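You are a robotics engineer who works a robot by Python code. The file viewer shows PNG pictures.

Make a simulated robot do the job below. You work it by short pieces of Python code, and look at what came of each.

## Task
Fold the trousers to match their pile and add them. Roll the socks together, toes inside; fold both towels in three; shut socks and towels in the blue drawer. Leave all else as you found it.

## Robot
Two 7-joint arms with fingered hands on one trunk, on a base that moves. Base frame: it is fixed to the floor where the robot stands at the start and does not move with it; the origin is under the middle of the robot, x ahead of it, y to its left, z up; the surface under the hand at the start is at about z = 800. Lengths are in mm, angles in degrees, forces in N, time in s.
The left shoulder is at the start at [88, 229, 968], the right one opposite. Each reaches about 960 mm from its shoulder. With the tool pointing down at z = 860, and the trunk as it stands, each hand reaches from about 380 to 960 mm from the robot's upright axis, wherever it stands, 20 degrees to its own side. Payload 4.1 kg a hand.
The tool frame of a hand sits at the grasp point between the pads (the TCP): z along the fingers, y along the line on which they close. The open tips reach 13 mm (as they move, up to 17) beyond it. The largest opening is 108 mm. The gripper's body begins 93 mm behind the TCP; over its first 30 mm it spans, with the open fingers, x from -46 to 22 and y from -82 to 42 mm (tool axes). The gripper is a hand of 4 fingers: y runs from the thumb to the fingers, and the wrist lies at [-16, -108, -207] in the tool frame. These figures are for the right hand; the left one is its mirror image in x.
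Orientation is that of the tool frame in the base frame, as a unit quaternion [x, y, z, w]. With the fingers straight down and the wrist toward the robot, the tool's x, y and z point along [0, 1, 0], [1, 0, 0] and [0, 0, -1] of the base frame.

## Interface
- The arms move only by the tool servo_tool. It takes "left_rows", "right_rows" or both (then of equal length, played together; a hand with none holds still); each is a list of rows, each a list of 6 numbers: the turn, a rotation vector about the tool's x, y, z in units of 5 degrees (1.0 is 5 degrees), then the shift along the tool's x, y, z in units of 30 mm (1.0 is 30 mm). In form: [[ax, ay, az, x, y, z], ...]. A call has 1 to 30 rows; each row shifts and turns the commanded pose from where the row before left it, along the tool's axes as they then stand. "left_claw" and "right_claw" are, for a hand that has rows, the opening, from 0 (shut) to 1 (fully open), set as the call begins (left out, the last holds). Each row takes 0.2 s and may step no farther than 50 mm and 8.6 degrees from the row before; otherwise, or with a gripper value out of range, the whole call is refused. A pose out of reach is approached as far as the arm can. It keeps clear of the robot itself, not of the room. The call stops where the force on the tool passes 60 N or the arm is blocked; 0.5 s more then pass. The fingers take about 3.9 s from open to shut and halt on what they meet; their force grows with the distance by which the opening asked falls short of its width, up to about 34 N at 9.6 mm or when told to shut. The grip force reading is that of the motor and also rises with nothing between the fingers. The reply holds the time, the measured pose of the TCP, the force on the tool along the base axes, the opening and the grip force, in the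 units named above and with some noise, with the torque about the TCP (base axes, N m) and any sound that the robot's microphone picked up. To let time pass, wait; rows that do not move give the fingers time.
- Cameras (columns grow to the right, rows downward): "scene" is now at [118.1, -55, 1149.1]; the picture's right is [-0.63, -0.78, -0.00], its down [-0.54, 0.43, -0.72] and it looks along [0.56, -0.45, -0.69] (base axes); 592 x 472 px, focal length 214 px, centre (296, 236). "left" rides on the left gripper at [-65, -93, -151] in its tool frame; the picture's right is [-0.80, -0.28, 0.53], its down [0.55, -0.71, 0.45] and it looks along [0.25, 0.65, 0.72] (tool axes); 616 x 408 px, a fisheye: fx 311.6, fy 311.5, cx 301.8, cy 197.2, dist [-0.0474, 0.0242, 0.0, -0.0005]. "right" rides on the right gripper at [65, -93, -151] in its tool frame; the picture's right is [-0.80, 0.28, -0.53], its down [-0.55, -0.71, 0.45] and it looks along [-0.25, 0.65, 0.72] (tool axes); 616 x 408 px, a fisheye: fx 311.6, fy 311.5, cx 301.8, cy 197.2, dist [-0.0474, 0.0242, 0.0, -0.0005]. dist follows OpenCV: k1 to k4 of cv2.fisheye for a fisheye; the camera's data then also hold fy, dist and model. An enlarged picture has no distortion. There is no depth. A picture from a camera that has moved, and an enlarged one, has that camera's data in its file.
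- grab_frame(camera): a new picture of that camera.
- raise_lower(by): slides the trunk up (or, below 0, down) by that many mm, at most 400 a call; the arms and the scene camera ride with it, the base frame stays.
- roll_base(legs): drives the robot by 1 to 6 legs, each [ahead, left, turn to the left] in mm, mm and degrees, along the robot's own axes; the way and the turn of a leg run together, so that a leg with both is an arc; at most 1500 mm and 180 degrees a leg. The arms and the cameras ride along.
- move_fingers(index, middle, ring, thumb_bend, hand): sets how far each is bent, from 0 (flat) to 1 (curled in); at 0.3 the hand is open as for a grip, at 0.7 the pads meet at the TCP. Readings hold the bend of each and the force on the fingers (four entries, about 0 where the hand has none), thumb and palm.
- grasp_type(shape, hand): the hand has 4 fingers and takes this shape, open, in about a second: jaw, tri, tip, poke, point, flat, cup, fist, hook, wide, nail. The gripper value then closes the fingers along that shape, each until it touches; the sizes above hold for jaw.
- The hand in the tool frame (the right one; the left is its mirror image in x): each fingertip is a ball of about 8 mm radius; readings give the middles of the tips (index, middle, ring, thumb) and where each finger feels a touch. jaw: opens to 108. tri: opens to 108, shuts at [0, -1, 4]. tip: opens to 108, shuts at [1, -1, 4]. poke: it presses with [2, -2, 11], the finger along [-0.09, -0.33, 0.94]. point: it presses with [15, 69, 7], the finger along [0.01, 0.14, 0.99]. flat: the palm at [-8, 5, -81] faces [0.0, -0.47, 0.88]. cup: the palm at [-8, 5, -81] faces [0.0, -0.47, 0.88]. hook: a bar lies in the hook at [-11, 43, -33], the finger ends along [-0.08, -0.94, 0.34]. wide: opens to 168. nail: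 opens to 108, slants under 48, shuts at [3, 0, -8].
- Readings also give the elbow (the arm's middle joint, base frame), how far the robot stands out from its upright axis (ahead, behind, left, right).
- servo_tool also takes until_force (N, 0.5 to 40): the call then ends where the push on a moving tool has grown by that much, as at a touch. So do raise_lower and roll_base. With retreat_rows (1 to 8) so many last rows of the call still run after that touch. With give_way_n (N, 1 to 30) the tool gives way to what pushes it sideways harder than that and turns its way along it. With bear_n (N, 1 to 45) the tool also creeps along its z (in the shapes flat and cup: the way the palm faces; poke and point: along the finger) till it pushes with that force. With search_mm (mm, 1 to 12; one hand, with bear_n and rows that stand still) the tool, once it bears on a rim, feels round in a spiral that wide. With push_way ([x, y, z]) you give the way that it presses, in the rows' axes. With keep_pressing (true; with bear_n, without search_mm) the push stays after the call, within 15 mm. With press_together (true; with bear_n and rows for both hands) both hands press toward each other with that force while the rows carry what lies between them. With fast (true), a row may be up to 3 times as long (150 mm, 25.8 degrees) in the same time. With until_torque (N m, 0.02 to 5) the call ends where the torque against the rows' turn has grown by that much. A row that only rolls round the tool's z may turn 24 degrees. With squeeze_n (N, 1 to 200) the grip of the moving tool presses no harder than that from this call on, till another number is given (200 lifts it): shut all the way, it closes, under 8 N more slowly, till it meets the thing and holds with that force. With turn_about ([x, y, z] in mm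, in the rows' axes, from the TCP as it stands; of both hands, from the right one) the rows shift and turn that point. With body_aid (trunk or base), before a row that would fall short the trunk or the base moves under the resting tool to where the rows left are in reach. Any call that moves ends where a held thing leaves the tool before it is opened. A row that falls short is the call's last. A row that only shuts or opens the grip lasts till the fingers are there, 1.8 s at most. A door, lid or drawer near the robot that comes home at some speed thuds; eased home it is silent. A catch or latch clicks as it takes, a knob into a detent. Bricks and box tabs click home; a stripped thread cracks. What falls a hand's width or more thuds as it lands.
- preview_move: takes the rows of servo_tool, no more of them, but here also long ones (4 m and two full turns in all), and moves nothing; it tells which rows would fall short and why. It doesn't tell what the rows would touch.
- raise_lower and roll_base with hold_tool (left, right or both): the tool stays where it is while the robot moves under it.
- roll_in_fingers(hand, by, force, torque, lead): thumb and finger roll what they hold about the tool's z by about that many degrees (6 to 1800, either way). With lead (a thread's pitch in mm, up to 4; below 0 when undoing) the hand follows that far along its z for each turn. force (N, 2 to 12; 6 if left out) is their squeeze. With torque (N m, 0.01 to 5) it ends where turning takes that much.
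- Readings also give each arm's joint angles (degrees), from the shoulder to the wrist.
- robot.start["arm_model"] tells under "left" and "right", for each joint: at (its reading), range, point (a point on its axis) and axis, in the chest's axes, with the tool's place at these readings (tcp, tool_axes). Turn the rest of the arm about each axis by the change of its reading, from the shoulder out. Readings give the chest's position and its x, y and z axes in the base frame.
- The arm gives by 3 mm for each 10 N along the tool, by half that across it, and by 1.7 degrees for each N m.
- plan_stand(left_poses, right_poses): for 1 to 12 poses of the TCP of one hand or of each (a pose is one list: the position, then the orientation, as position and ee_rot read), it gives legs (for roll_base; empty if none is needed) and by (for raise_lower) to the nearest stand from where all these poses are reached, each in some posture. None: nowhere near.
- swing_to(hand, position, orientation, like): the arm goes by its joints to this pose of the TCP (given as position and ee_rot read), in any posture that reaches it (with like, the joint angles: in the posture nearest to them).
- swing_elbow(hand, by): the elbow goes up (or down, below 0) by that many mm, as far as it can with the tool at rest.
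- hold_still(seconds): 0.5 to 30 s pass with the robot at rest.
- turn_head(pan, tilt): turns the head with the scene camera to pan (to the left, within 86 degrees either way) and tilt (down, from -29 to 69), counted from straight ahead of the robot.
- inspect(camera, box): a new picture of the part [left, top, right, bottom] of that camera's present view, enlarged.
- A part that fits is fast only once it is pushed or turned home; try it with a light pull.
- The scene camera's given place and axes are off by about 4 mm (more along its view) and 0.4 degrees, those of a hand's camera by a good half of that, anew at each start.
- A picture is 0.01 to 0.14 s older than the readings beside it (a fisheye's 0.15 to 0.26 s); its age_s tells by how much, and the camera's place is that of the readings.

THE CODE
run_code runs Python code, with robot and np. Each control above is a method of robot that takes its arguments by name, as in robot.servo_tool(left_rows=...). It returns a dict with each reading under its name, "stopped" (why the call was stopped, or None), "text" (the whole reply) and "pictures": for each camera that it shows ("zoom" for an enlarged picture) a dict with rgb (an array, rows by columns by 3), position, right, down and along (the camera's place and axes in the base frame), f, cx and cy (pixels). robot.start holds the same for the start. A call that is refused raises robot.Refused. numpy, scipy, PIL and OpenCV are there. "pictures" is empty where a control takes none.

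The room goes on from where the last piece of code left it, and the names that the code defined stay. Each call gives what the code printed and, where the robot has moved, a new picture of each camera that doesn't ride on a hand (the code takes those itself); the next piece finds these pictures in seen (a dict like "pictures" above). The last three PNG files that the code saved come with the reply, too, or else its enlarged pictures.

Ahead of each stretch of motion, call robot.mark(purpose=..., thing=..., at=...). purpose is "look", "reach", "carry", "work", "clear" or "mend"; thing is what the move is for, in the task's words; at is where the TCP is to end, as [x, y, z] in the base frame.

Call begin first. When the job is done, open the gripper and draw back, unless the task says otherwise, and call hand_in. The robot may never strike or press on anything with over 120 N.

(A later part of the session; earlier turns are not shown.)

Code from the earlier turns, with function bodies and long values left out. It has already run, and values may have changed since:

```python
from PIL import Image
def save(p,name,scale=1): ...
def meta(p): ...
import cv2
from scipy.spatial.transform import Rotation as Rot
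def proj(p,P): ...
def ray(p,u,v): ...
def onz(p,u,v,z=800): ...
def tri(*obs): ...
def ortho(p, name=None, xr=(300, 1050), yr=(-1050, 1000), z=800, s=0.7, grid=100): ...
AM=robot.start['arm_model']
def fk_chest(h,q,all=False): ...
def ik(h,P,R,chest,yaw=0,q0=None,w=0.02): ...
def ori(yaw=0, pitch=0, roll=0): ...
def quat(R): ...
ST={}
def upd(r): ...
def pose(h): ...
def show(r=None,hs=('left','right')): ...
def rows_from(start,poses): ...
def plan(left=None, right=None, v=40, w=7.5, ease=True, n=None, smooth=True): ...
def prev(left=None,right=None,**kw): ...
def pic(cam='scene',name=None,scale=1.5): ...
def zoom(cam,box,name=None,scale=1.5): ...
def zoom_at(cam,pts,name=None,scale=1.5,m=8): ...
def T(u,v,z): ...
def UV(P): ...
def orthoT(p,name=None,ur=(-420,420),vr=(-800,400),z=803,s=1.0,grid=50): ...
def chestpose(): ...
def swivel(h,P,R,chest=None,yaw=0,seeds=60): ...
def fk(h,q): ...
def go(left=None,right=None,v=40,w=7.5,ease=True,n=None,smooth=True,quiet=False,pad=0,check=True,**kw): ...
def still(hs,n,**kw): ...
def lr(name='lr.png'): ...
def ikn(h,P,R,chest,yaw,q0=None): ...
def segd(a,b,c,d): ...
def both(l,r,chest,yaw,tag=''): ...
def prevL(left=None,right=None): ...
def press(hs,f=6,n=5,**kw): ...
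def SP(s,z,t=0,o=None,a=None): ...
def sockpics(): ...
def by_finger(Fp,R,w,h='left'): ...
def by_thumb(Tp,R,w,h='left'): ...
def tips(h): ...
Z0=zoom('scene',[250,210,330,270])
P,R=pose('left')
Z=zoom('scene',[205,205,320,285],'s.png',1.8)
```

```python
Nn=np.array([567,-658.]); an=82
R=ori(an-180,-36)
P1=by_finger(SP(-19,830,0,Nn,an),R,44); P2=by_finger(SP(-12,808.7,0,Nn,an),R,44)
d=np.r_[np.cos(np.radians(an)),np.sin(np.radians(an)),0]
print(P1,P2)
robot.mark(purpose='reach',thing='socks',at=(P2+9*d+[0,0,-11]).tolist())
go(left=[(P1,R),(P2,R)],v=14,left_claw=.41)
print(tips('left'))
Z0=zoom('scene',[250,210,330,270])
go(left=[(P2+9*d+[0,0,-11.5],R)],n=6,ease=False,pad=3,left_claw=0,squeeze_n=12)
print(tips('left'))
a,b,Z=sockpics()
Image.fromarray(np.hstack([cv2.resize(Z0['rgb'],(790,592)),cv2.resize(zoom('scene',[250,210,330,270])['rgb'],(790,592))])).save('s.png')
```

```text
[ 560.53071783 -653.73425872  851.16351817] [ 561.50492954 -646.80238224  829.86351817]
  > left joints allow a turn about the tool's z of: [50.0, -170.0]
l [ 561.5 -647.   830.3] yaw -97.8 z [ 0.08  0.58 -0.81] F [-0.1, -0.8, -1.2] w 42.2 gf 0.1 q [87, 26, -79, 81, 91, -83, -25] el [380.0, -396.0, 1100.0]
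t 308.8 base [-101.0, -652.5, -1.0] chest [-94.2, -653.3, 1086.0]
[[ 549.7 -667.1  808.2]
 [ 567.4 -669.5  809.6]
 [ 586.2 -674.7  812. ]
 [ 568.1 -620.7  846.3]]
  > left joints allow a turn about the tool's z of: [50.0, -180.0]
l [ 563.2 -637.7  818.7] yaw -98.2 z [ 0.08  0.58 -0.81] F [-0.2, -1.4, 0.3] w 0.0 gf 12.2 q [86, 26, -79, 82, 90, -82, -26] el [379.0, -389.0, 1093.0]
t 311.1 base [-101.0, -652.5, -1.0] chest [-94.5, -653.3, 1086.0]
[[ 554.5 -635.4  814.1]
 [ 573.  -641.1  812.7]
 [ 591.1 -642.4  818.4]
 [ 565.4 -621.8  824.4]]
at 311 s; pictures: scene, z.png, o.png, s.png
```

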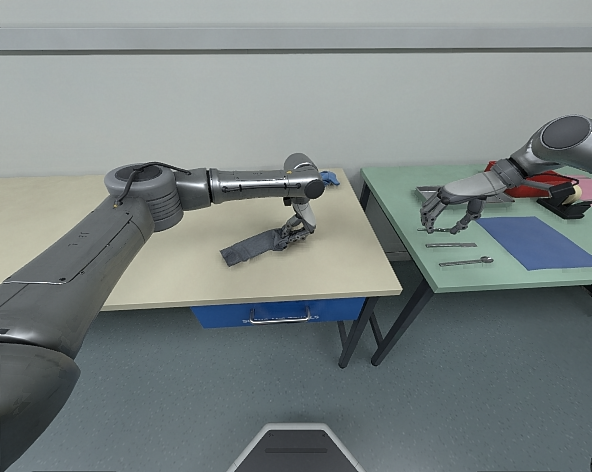

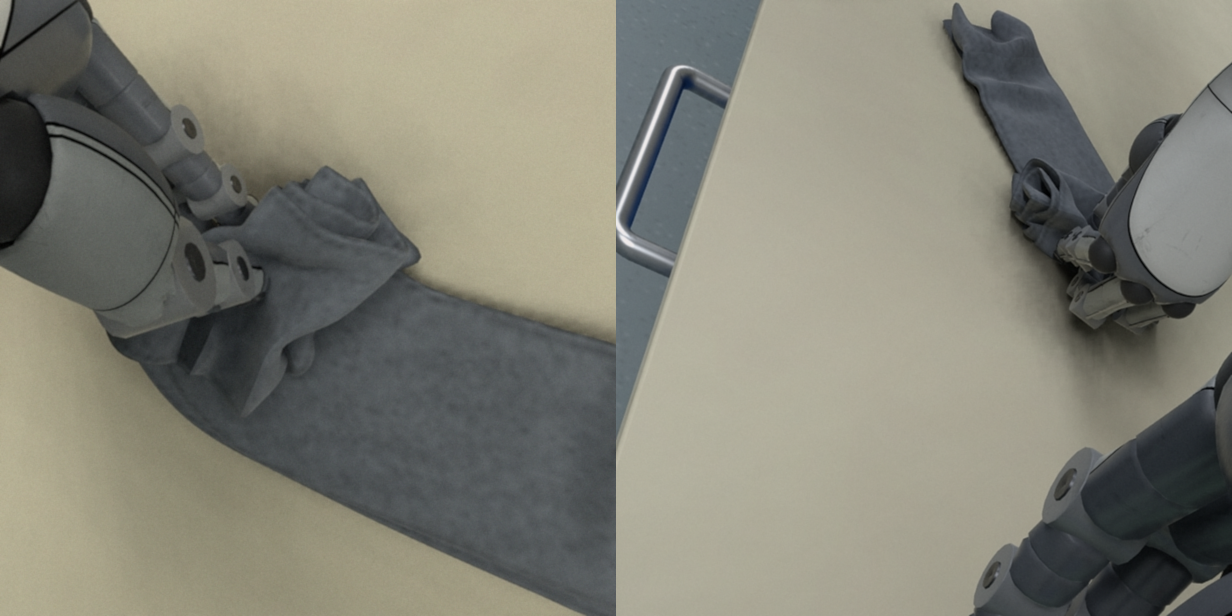

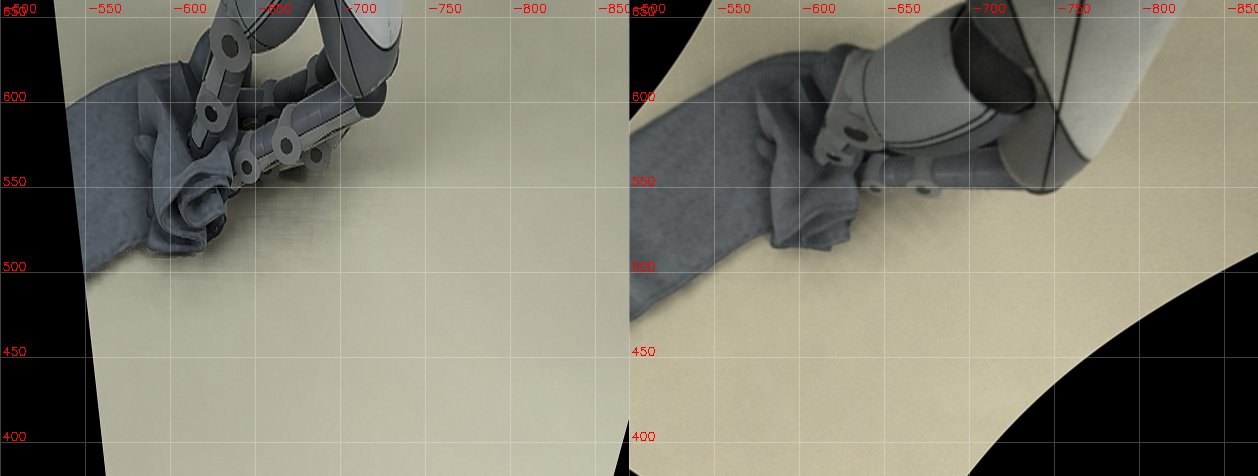

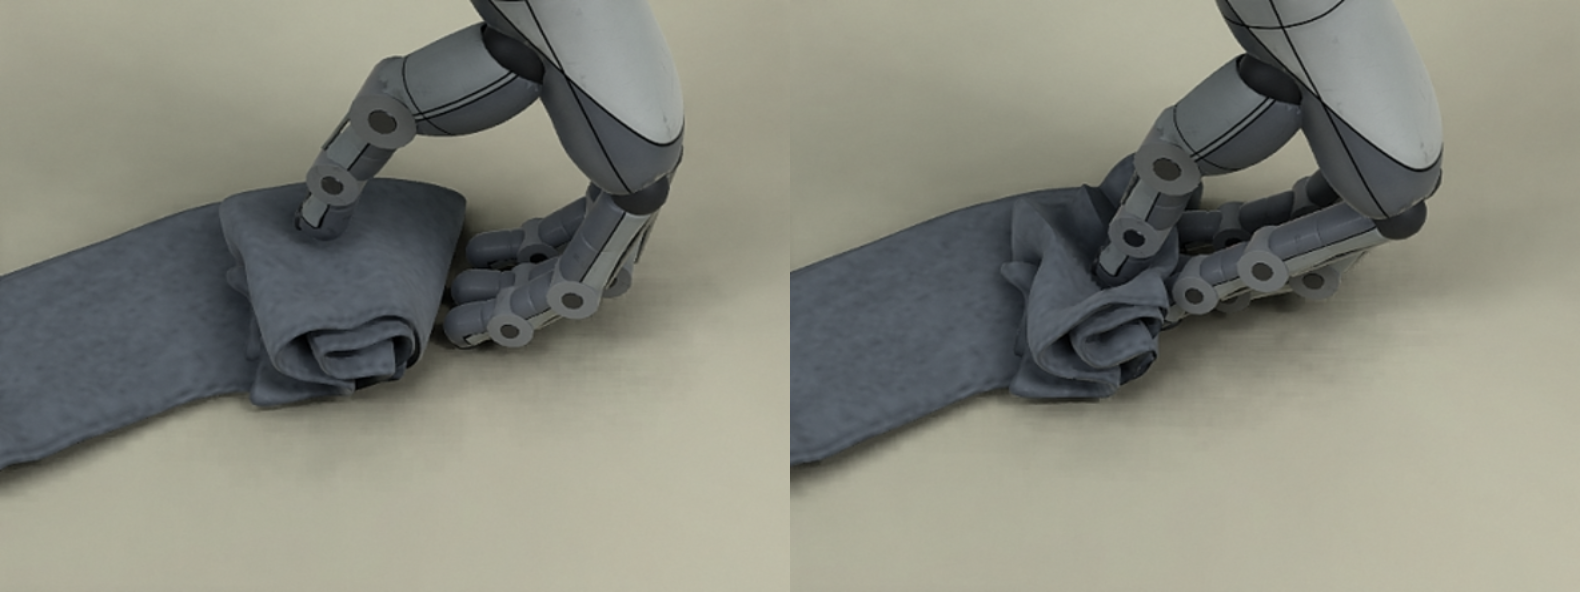

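```python
robot.mark(purpose='work',thing='socks',at=[543,-543,842])
go(left=[([563,-632,838],ori(-92,-22)),([560,-608,858],ori(-82,0)),([553,-575,858],ori(-72,22)),([543,-543,843],ori(-64,40))],v=14,w=6.5)
Z=zoom('scene',[225,205,315,272],'s.png',1.6)
a=zoom('left',[200,130,480,408]);b=zoom('right',[190,50,370,170]);Image.fromarray(np.hstack([a['rgb'],b['rgb']])).save('z.png')
ortho(Z,'o.png',xr=(420,680),yr=(-680,-400),z=810,s=2.5,grid=25);
```

```text
> left joints allow a turn about the tool's z of: [180.0, 0.0]
l [ 543.  -542.6  842. ] yaw -63.7 z [ 0.28 -0.58 -0.76] F [-1.6, -0.4, -0.5] w 0.0 gf 12.5 q [39, 60, -46, 114, 100, -18, -31] el [196.0, -120.0, 958.0]
t 315.7 base [-101.0, -652.5, -1.0] chest [-95.1, -651.8, 1085.7]
at 316 s; pictures: scene, s.png, z.png, o.png
```

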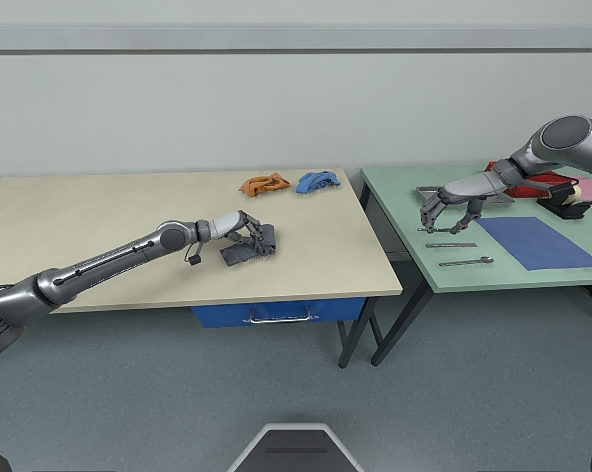

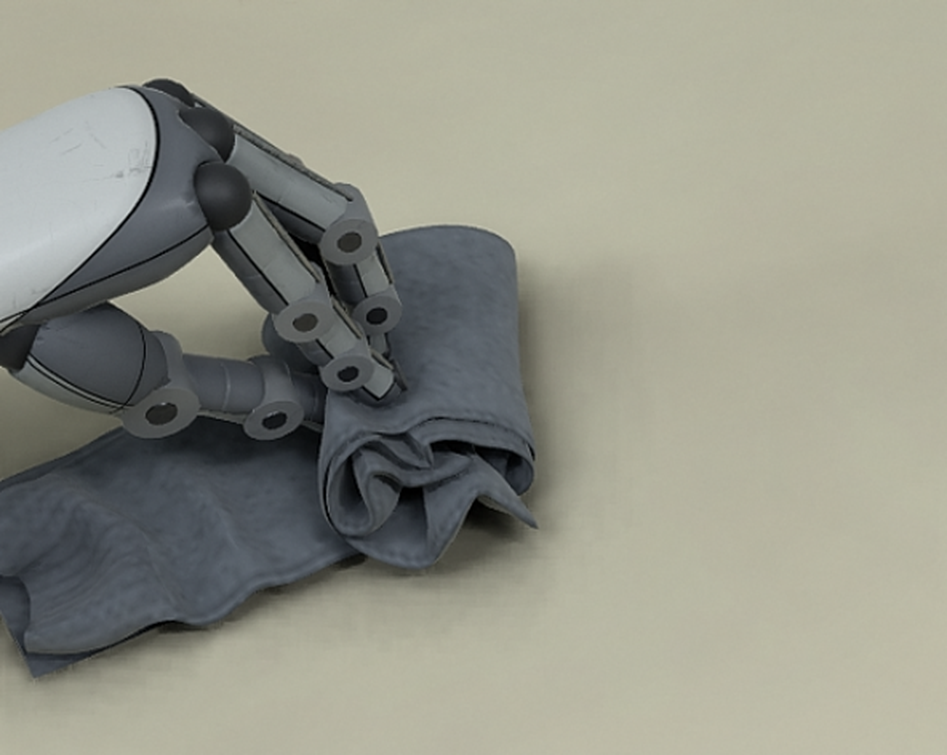

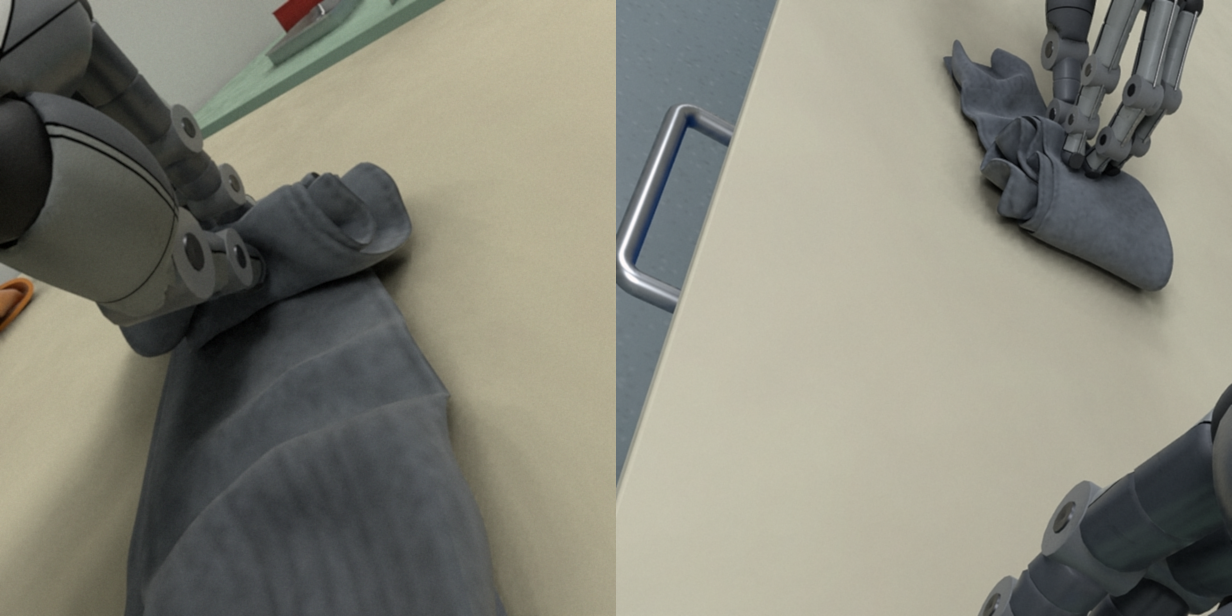

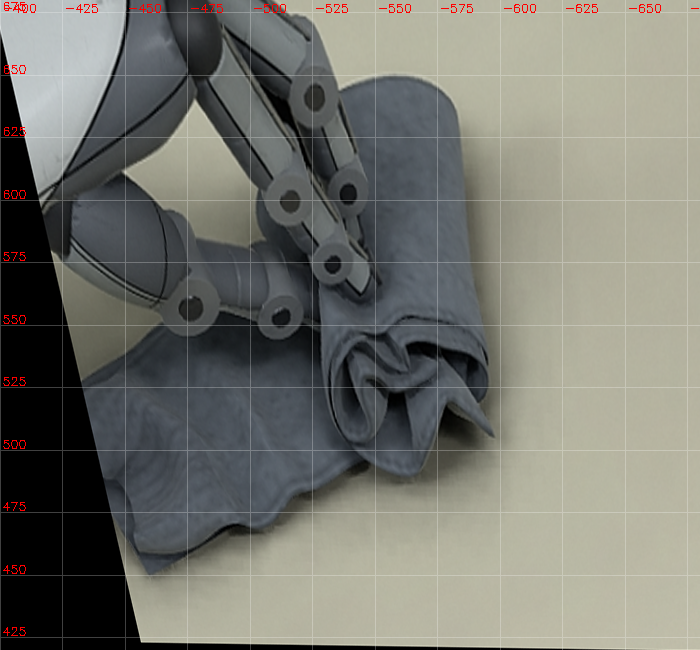

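```python
robot.mark(purpose='work',thing='socks',at=[550,-527,833])
R=ori(-62,42)
go(left=[([550,-527,833],R)],v=9,w=5,quiet=True)
P,R=pose('left')
robot.mark(purpose='clear',thing='socks',at=[560,-565,880])
go(left=[(P+6*R[:,1],R)],n=3,ease=False,left_claw=.14,quiet=True)
go(left=[(P+8*R[:,1]-24*R[:,2],R),([553,-535,880],ori(-66,18)),([560,-565,882],ori(-70,-14))],v=14,w=7,left_claw=.42)
Z=zoom('scene',[215,205,305,272],'s.png',1.6)
a=zoom('left',[200,130,480,408]);b=zoom('right',[190,50,370,170]);Image.fromarray(np.hstack([a['rgb'],b['rgb']])).save('z.png')
kw=dict(xr=(420,680),yr=(-650,-400),z=808,s=2.5,grid=25)
Image.fromarray(np.hstack([ortho(Z,None,**kw),ortho(pic('left'),None,**kw)])).save('o.png')
```

```text
> left joints allow a turn about the tool's z of: [90.0, -200.0]
l [ 559.8 -564.6  881.8] yaw -70.0 z [-0.08  0.22 -0.97] F [-2.3, -1.1, -1.0] w 45.6 gf 0.0 q [79, 49, -69, 100, 91, -68, -3] el [335.0, -238.0, 1106.0]
t 321.9 base [-101.0, -652.6, -1.0] chest [-94.4, -652.4, 1087.2]
at 322 s; pictures: scene, s.png, z.png, o.png
```

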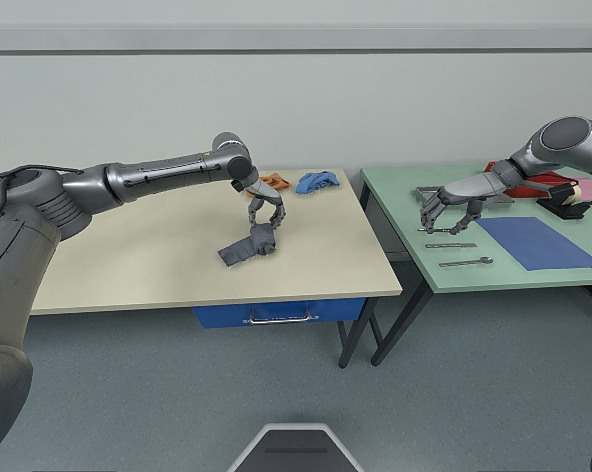

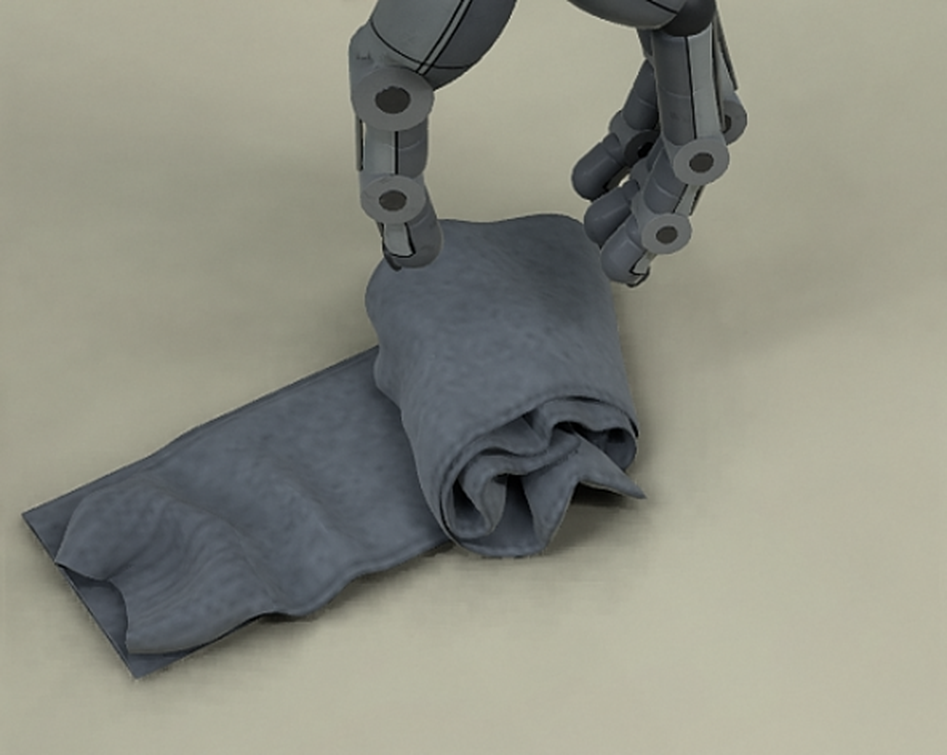

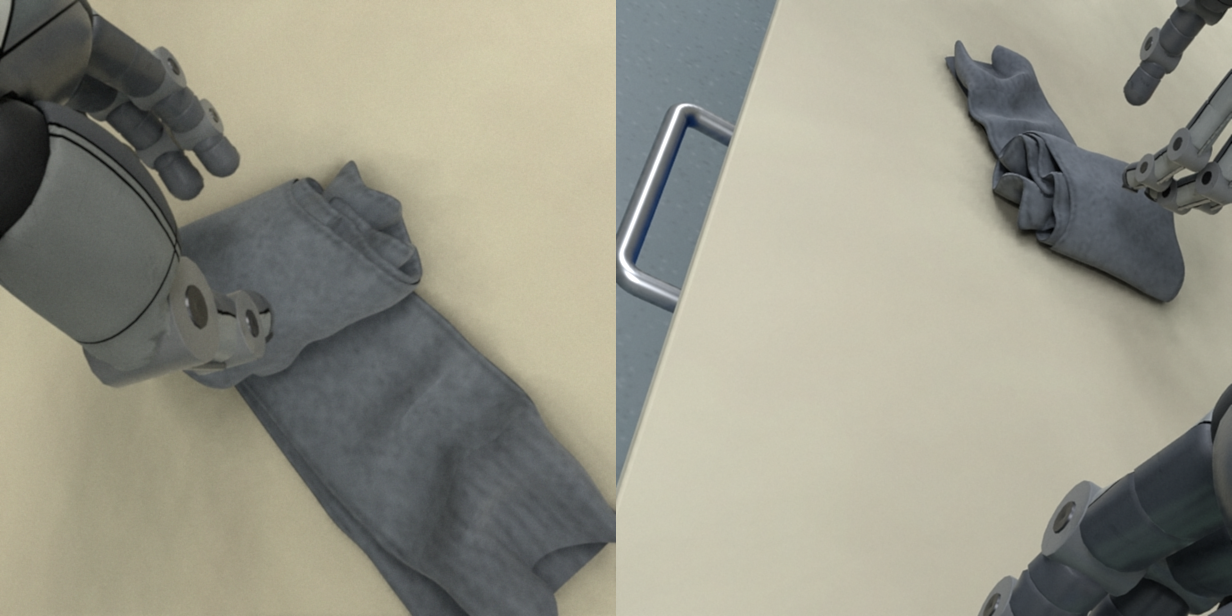

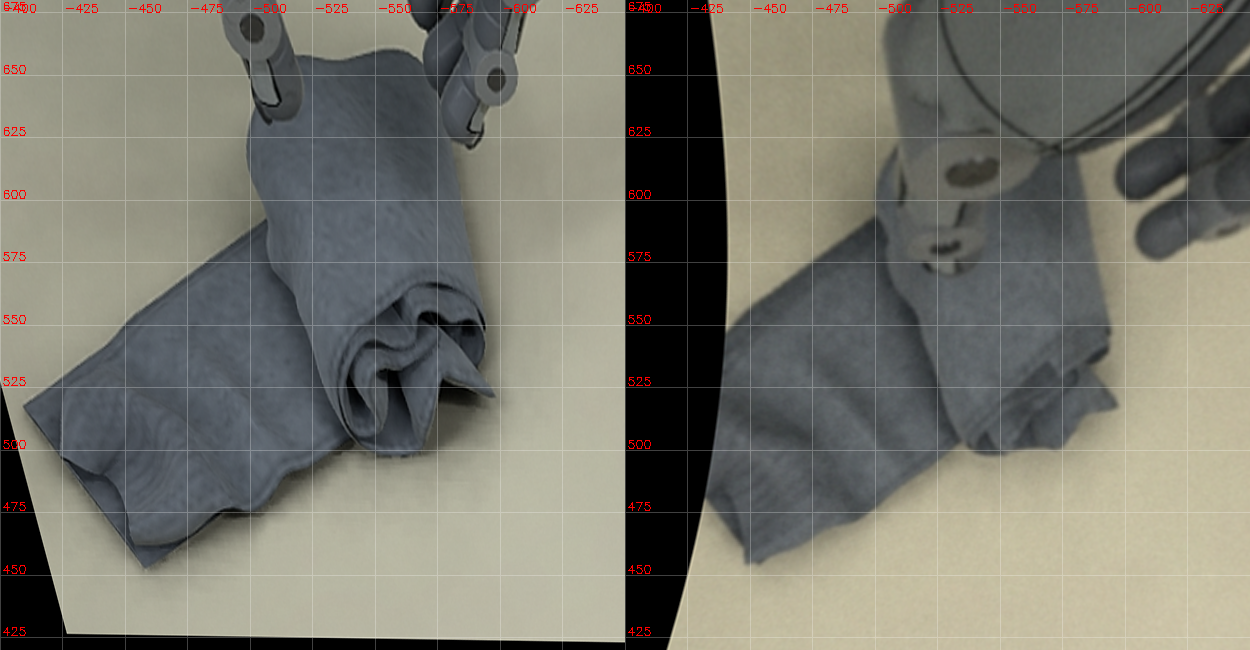

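```python
Nn=np.array([581,-588.]); an=105
R=ori(an-180,-38)
P1=by_finger(SP(-22,835,0,Nn,an),R,50); P2=by_finger(SP(-12,809,0,Nn,an),R,50)
d=np.r_[np.cos(np.radians(an)),np.sin(np.radians(an)),0]
print(P1,P2)
robot.mark(purpose='reach',thing='socks',at=(P2+7*d+[0,0,-13]).tolist())
go(left=[(P1,R),(P2,R)],v=14,left_claw=.47)
print(tips('left'))
Z0=zoom('scene',[235,205,315,265])
go(left=[(P2+7*d+[0,0,-13.5],R)],n=7,ease=False,pad=3,left_claw=0,squeeze_n=12)
print(tips('left'))
a=zoom('left',[200,130,480,408]);b=zoom('right',[190,50,370,170]);Image.fromarray(np.hstack([a['rgb'],b['rgb']])).save('z.png')
Image.fromarray(np.hstack([cv2.resize(Z0['rgb'],(790,592)),cv2.resize(zoom('scene',[235,205,315,265])['rgb'],(790,592))])).save('s.png')
```

```text
[ 573.73751948 -587.94197684  858.77670244] [ 571.14932903 -578.28271858  832.77670244]
  > left joints allow a turn about the tool's z of: [50.0, -160.0]
l [ 571.7 -578.5  833.2] yaw -74.8 z [-0.16  0.6  -0.78] F [-1.2, -1.4, -1.5] w 50.2 gf 0.0 q [85, 32, -79, 81, 91, -85, -8] el [375.0, -353.0, 1103.0]
t 323.6 base [-101.0, -652.5, -1.0] chest [-94.2, -653.0, 1087.2]
[[ 568.5 -603.   810.1]
 [ 587.7 -598.   809.6]
 [ 605.9 -597.4  812. ]
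 [ 567.7 -551.7  850.6]]
  > left joints allow a turn about the tool's z of: [50.0, -160.0]
l [ 568.9 -571.2  819.4] yaw -75.2 z [-0.16  0.6  -0.79] F [-0.2, -1.1, -1.4] w 0.0 gf 12.2 q [84, 33, -79, 83, 90, -84, -8] el [373.0, -344.0, 1095.0]
t 326.1 base [-101.0, -652.5, -1.0] chest [-94.3, -653.0, 1087.2]
[[ 560.6 -573.5  812.9]
 [ 578.1 -569.3  812.7]
 [ 596.5 -564.7  818. ]
 [ 565.3 -556.3  826.8]]
at 326 s; pictures: scene, z.png, s.png
```

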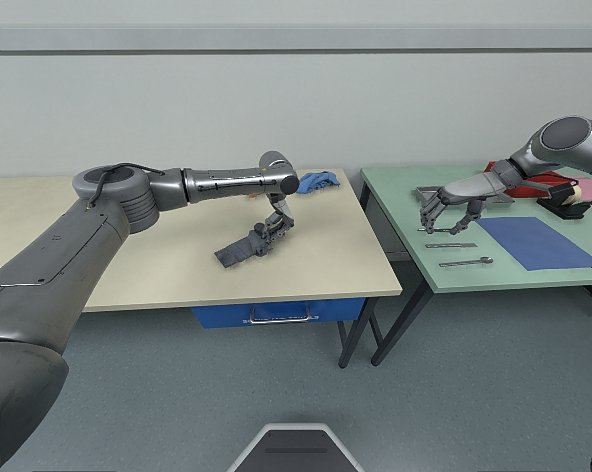

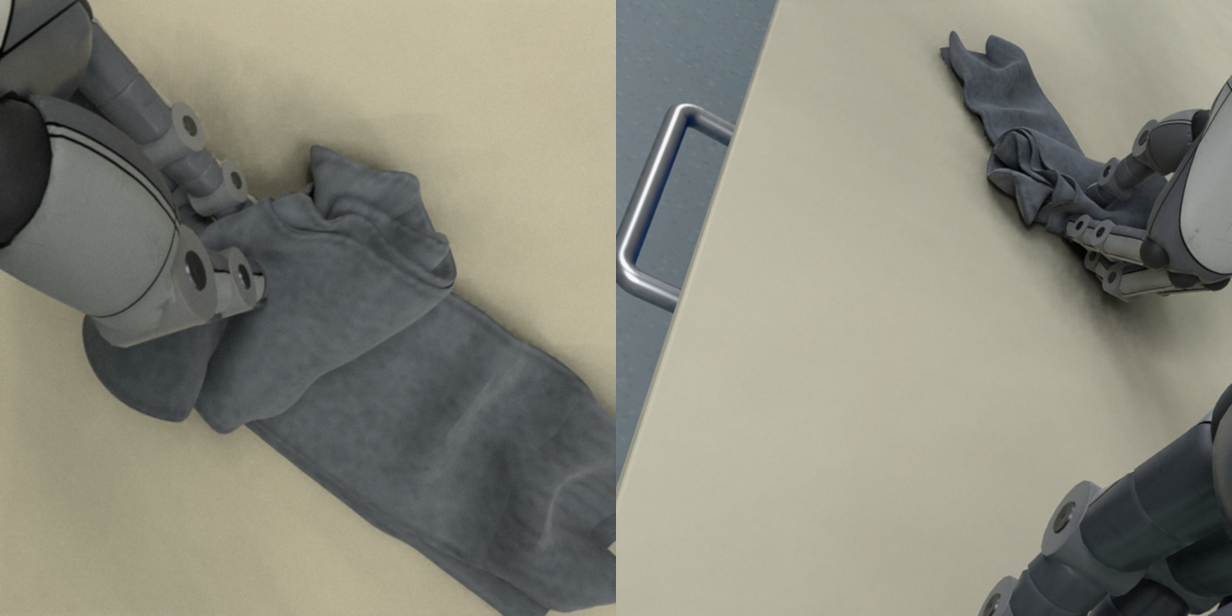

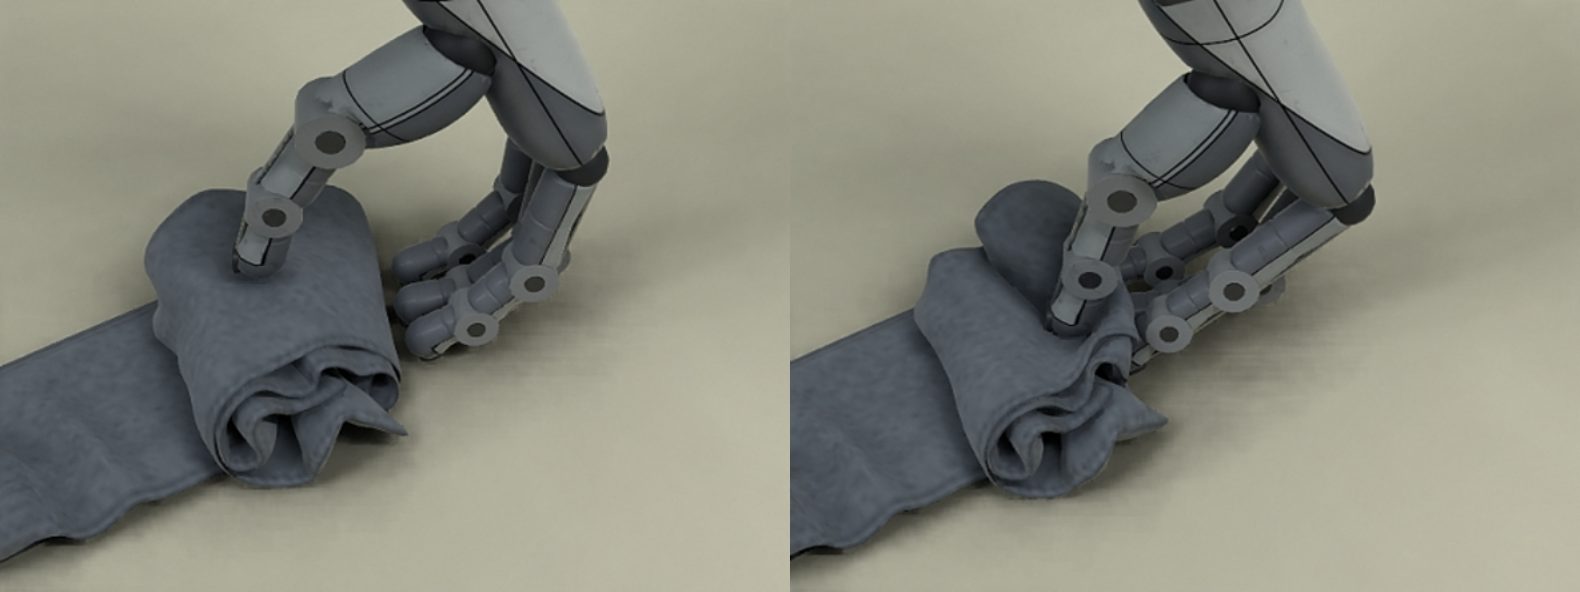

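```python
robot.mark(purpose='work',thing='socks',at=[513,-468,845])
go(left=[([567,-565,840],ori(-72,-24)),([556,-540,863],ori(-66,-2)),([537,-505,864],ori(-60,20)),([513,-468,846],ori(-56,40))],v=14,w=6.5)
Z=zoom('scene',[195,215,285,282],'s.png',1.6)
a=zoom('left',[200,130,480,408]);b=zoom('right',[190,40,370,160]);Image.fromarray(np.hstack([a['rgb'],b['rgb']])).save('z.png')
ortho(Z,'o.png',xr=(400,660),yr=(-620,-350),z=810,s=2.5,grid=25);
```

```text
> left joints allow a turn about the tool's z of: [0.0, 0.0]
l [ 512.4 -468.   845.1] yaw -55.7 z [ 0.37 -0.53 -0.77] F [-0.5, -1.0, 0.1] w 0.0 gf 11.7 q [36, 75, -54, 122, 77, -2, -6] el [140.0, -70.0, 1015.0]
t 330.6 base [-101.0, -652.5, -1.0] chest [-95.3, -651.4, 1084.7]
at 331 s; pictures: scene, s.png, z.png, o.png
```

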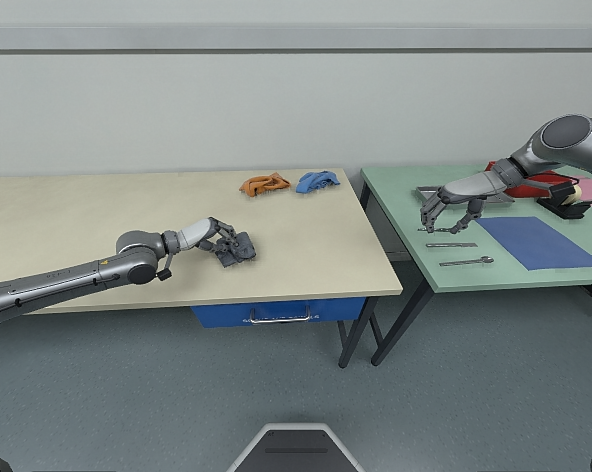

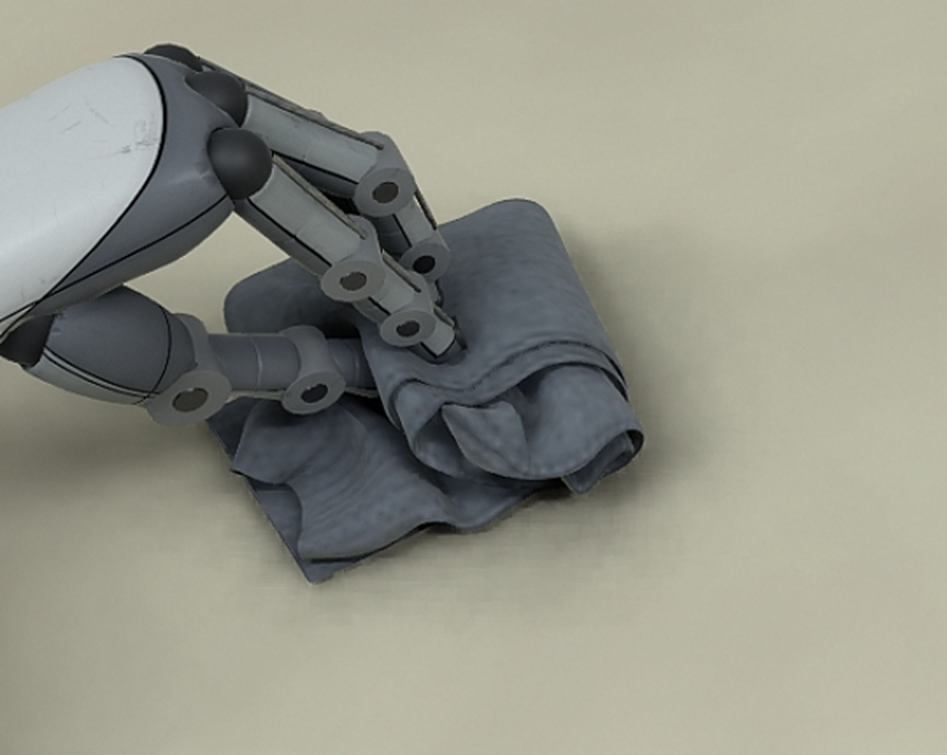

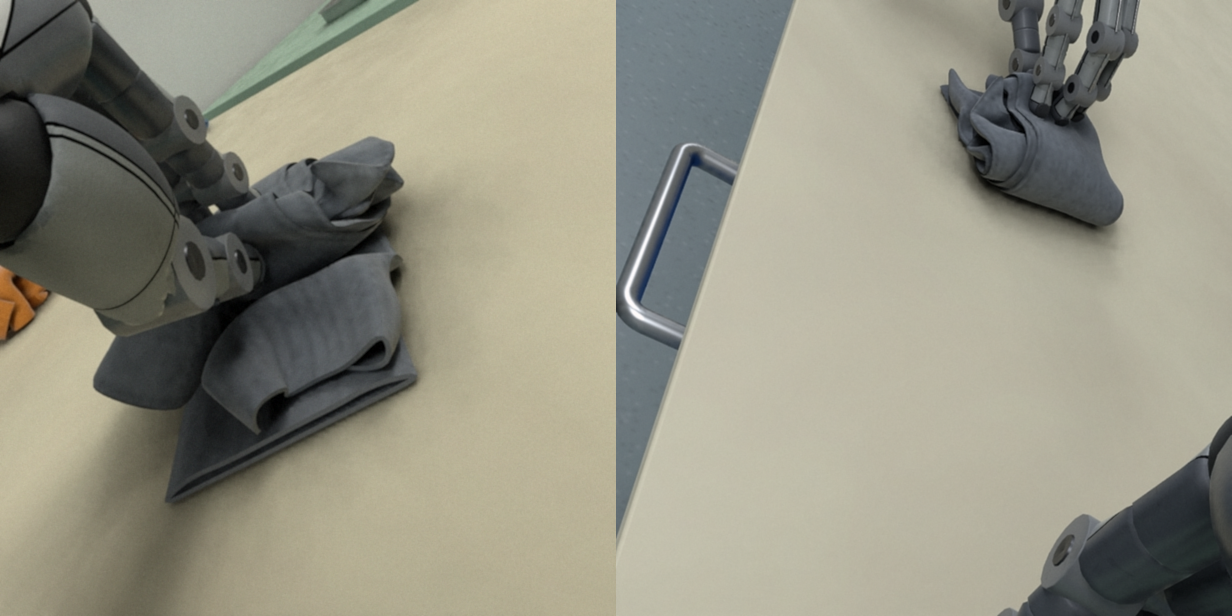

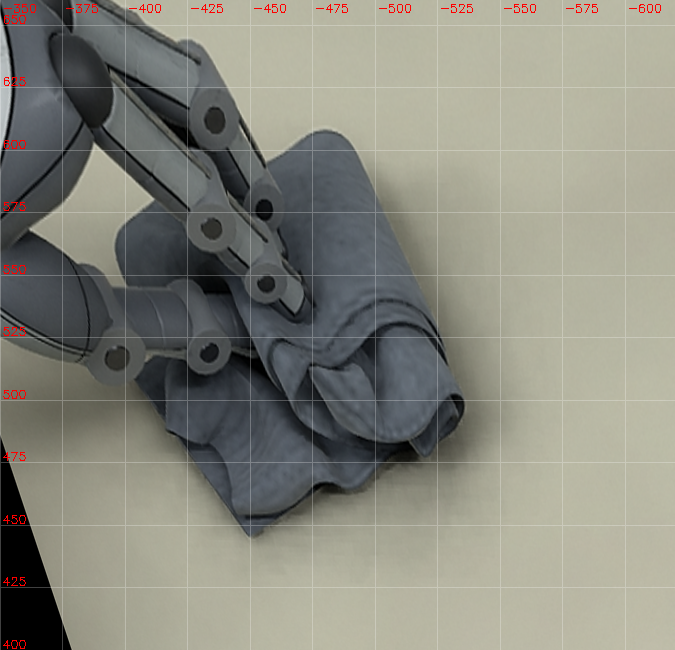

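```python
R=ori(-58,37)
robot.mark(purpose='work',thing='socks',at=[493,-447,833])
go(left=[([500,-455,843],R),([493,-447,833],R)],v=9,w=5)
P,R=pose('left')
robot.mark(purpose='clear',thing='socks',at=[530,-480,915])
go(left=[(P+6*R[:,1],R)],n=3,ease=False,left_claw=.14,quiet=True)
go(left=[(P+8*R[:,1]-24*R[:,2],R),([500,-455,885],ori(-62,18)),([530,-480,915],ori(-62,0))],v=16,w=7,left_claw=.5)
Z=zoom('scene',[195,215,285,282],'s.png',1.6)
a=zoom('left',[200,130,480,408]);b=zoom('right',[190,40,370,160]);Image.fromarray(np.hstack([a['rgb'],b['rgb']])).save('z.png')
kw=dict(xr=(400,660),yr=(-600,-350),z=808,s=2.5,grid=25)
Image.fromarray(np.hstack([ortho(Z,None,**kw),ortho(pic('left'),None,**kw)])).save('o.png')
```

```text
> left joints allow a turn about the tool's z of: [270.0, 0.0]
l [ 493.  -447.5  833.2] yaw -58.3 z [ 0.32 -0.52 -0.79] F [-0.5, -1.5, 0.3] w 0.0 gf 12.0 q [55, 82, -84, 122, 67, 13, 6] el [155.0, -68.0, 1092.0]
t 332.5 base [-101.0, -652.5, -1.0] chest [-95.3, -651.5, 1085.1]
  > left joints allow a turn about the tool's z of: [320.0, -10.0]
l [ 529.7 -481.4  915.2] yaw -61.9 z [ 0.    0.01 -1.  ] F [-1.1, -0.9, -3.0] w 53.2 gf 0.0 q [122, 61, -147, 104, 5, 20, 97] el [255.0, -223.0, 1315.0]
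t 336.8 base [-101.0, -652.5, -1.0] chest [-94.8, -652.5, 1086.0]
at 337 s; pictures: scene, s.png, z.png, o.png
```

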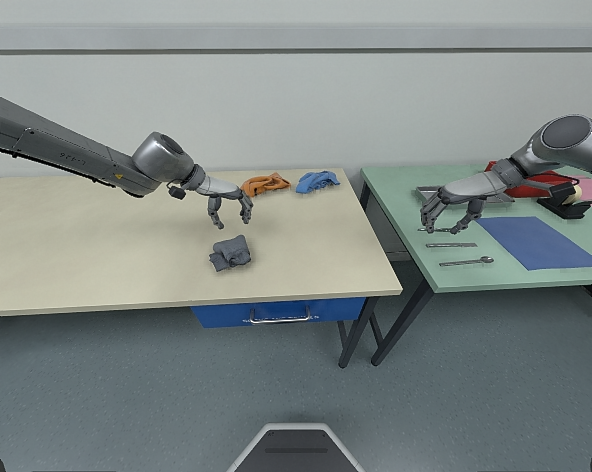

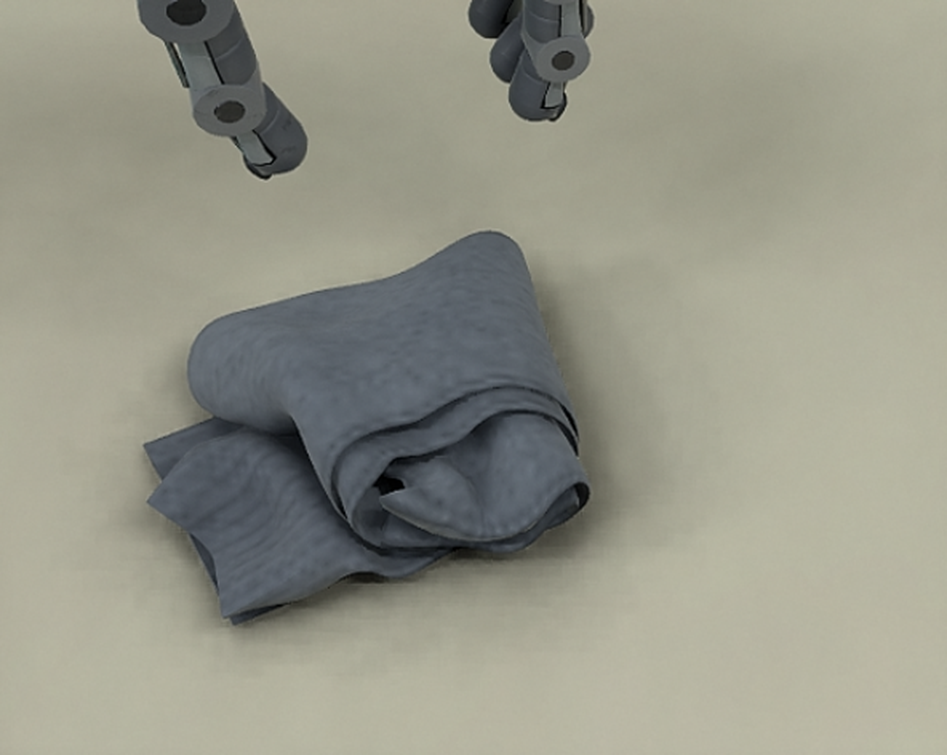

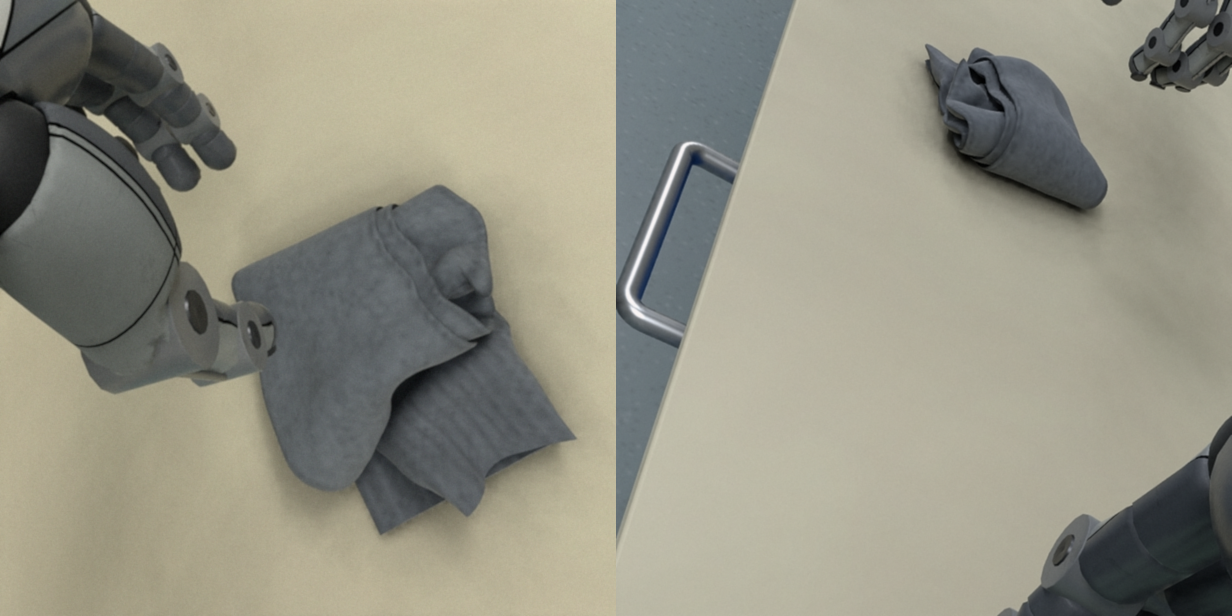

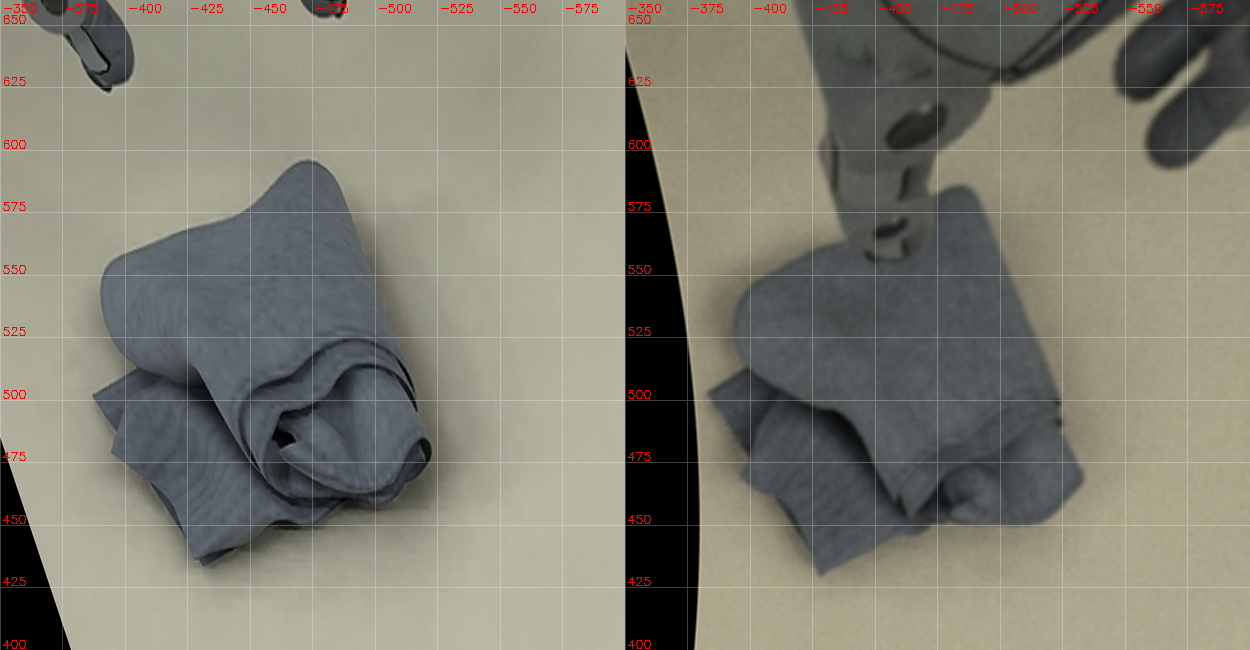

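```python
Zo=zoom('scene',[232,160,300,208],'to.png',1.8)
Zb=zoom('scene',[286,160,350,205],'tb.png',1.8)
print(AM['left']['range'])
print(ST['chest position'],ST['stands out'] if 'stands out' in ST else [k for k in ST])
p=pic('scene');print(p['position'])
```

```text
[[-66.0, 170.0], [-23.0, 147.0], [-147.0, 147.0], [2.0, 144.0], [-164.0, 164.0], [-115.0, 115.0], [-172.0, 172.0]]
[-94.8, -652.5, 1086.0] [690.0, 290.0, 510.0, 670.0]
[  40.5 -654.7 1302.3]
at 337 s; pictures: to.png, tb.png
```

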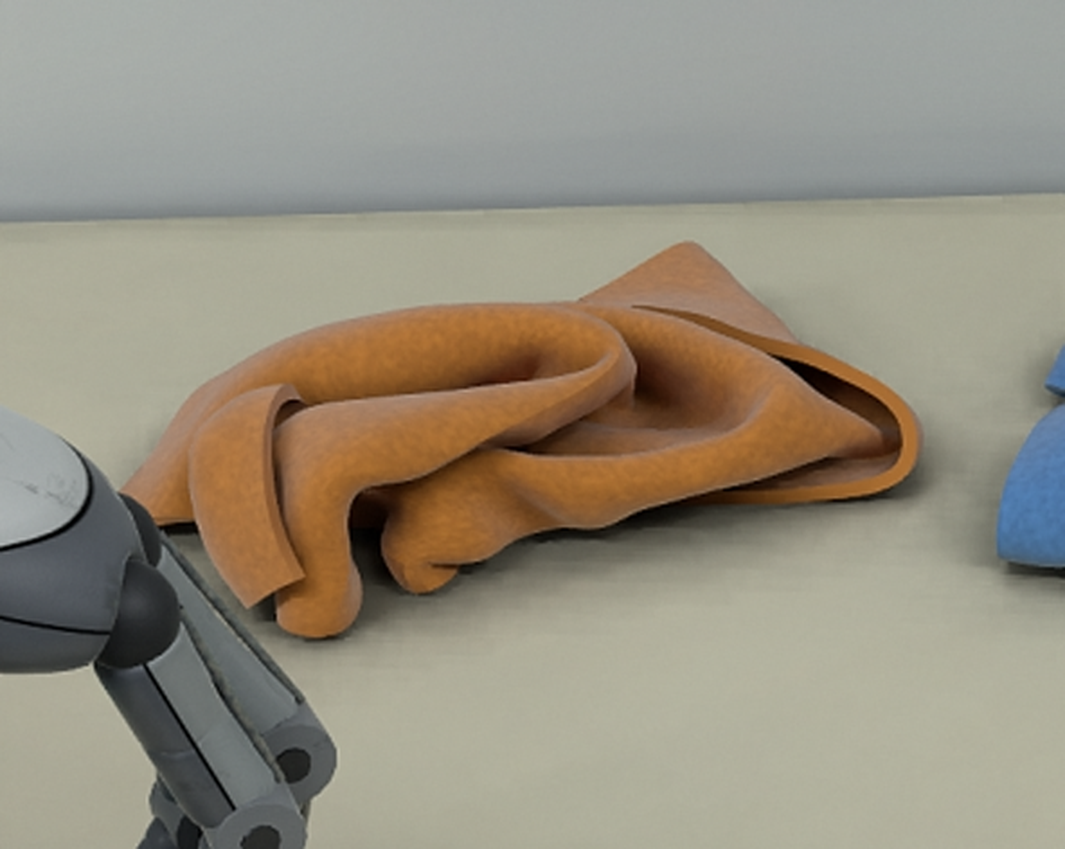

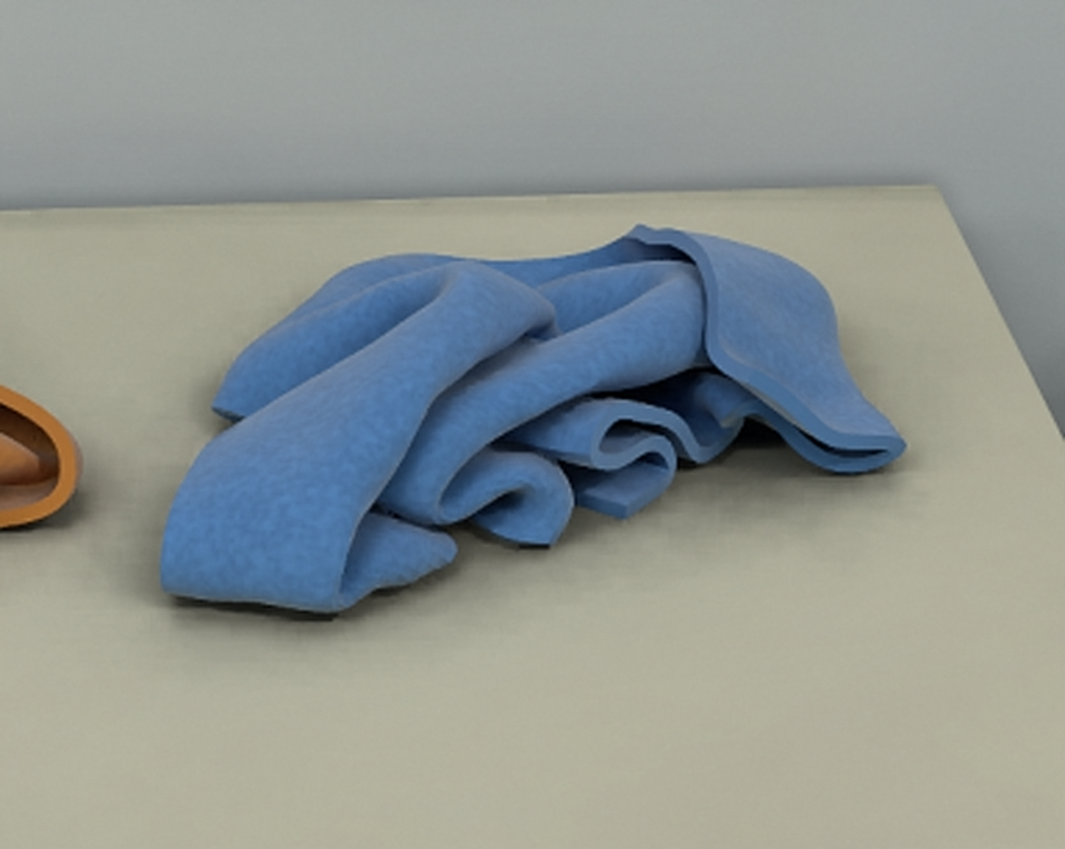

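```python
Nn=np.array([533,-506.]); an=113
R=ori(an-180,-38)
P0=by_finger(SP(-30,868,0,Nn,an),R,50)
ch=np.array(ST['chest position'])+[3.5,200,0]
q0=np.array(ST['left_joint angles'])
q1,e,pts,caps=ikn('left',P0,R,ch,-1,q0=np.array([85,32,-79,81,91,-85,-8.]))
print(P0,q1.round(),e,pts[3].round())
for Pq,Rq in [([520,-488,819],R),([500,-460,865],ori(-62,0)),([470,-412,833],ori(-56,38))]:
    q,e,pts,_=ikn('left',Pq,Rq,ch,-1,q0=q1); print(q.round(),round(e,1),pts[3].round())
C=Rot.from_euler('z',-1,degrees=True).as_matrix()
for s in np.linspace(0,1,9):
    Tt,A=fk_chest('left',q0+(q1-q0)*s); print((C@Tt+ch).round(),(C@A)[:,2].round(2))
```

```text
[ 528.9259712  -514.31732228  891.77670244] [  79.   11.  -51.   74.   71. -108.    6.] 0.01021164971501138 [ 375. -271. 1032.]
[  70.   13.  -53.   80.   66. -106.    5.] 0.0 [ 364. -242.  977.]
[ 54.  33. -44. 116.  60. -80.  16.] 0.0 [318. -80. 930.]
[ 19.  37. -33. 129.  41. -41.   6.] 0.0 [137.  -6. 800.]
[ 532. -280.  919.] [ 0.01  0.01 -1.  ]
[ 614. -355.  944.] [ 0.29 -0.   -0.96]
[ 671. -420.  971.] [ 0.48  0.02 -0.88]
[ 704. -466.  989.] [ 0.57  0.09 -0.81]
[ 713. -494.  990.] [ 0.56  0.2  -0.81]
[ 698. -507.  970.] [ 0.43  0.32 -0.84]
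[ 658. -513.  939.] [ 0.22  0.42 -0.88]
[ 598. -516.  909.] [-0.03  0.5  -0.87]
[ 529. -514.  892.] [-0.24  0.57 -0.79]
at 337 s; pictures: none, as the robot has not moved
```

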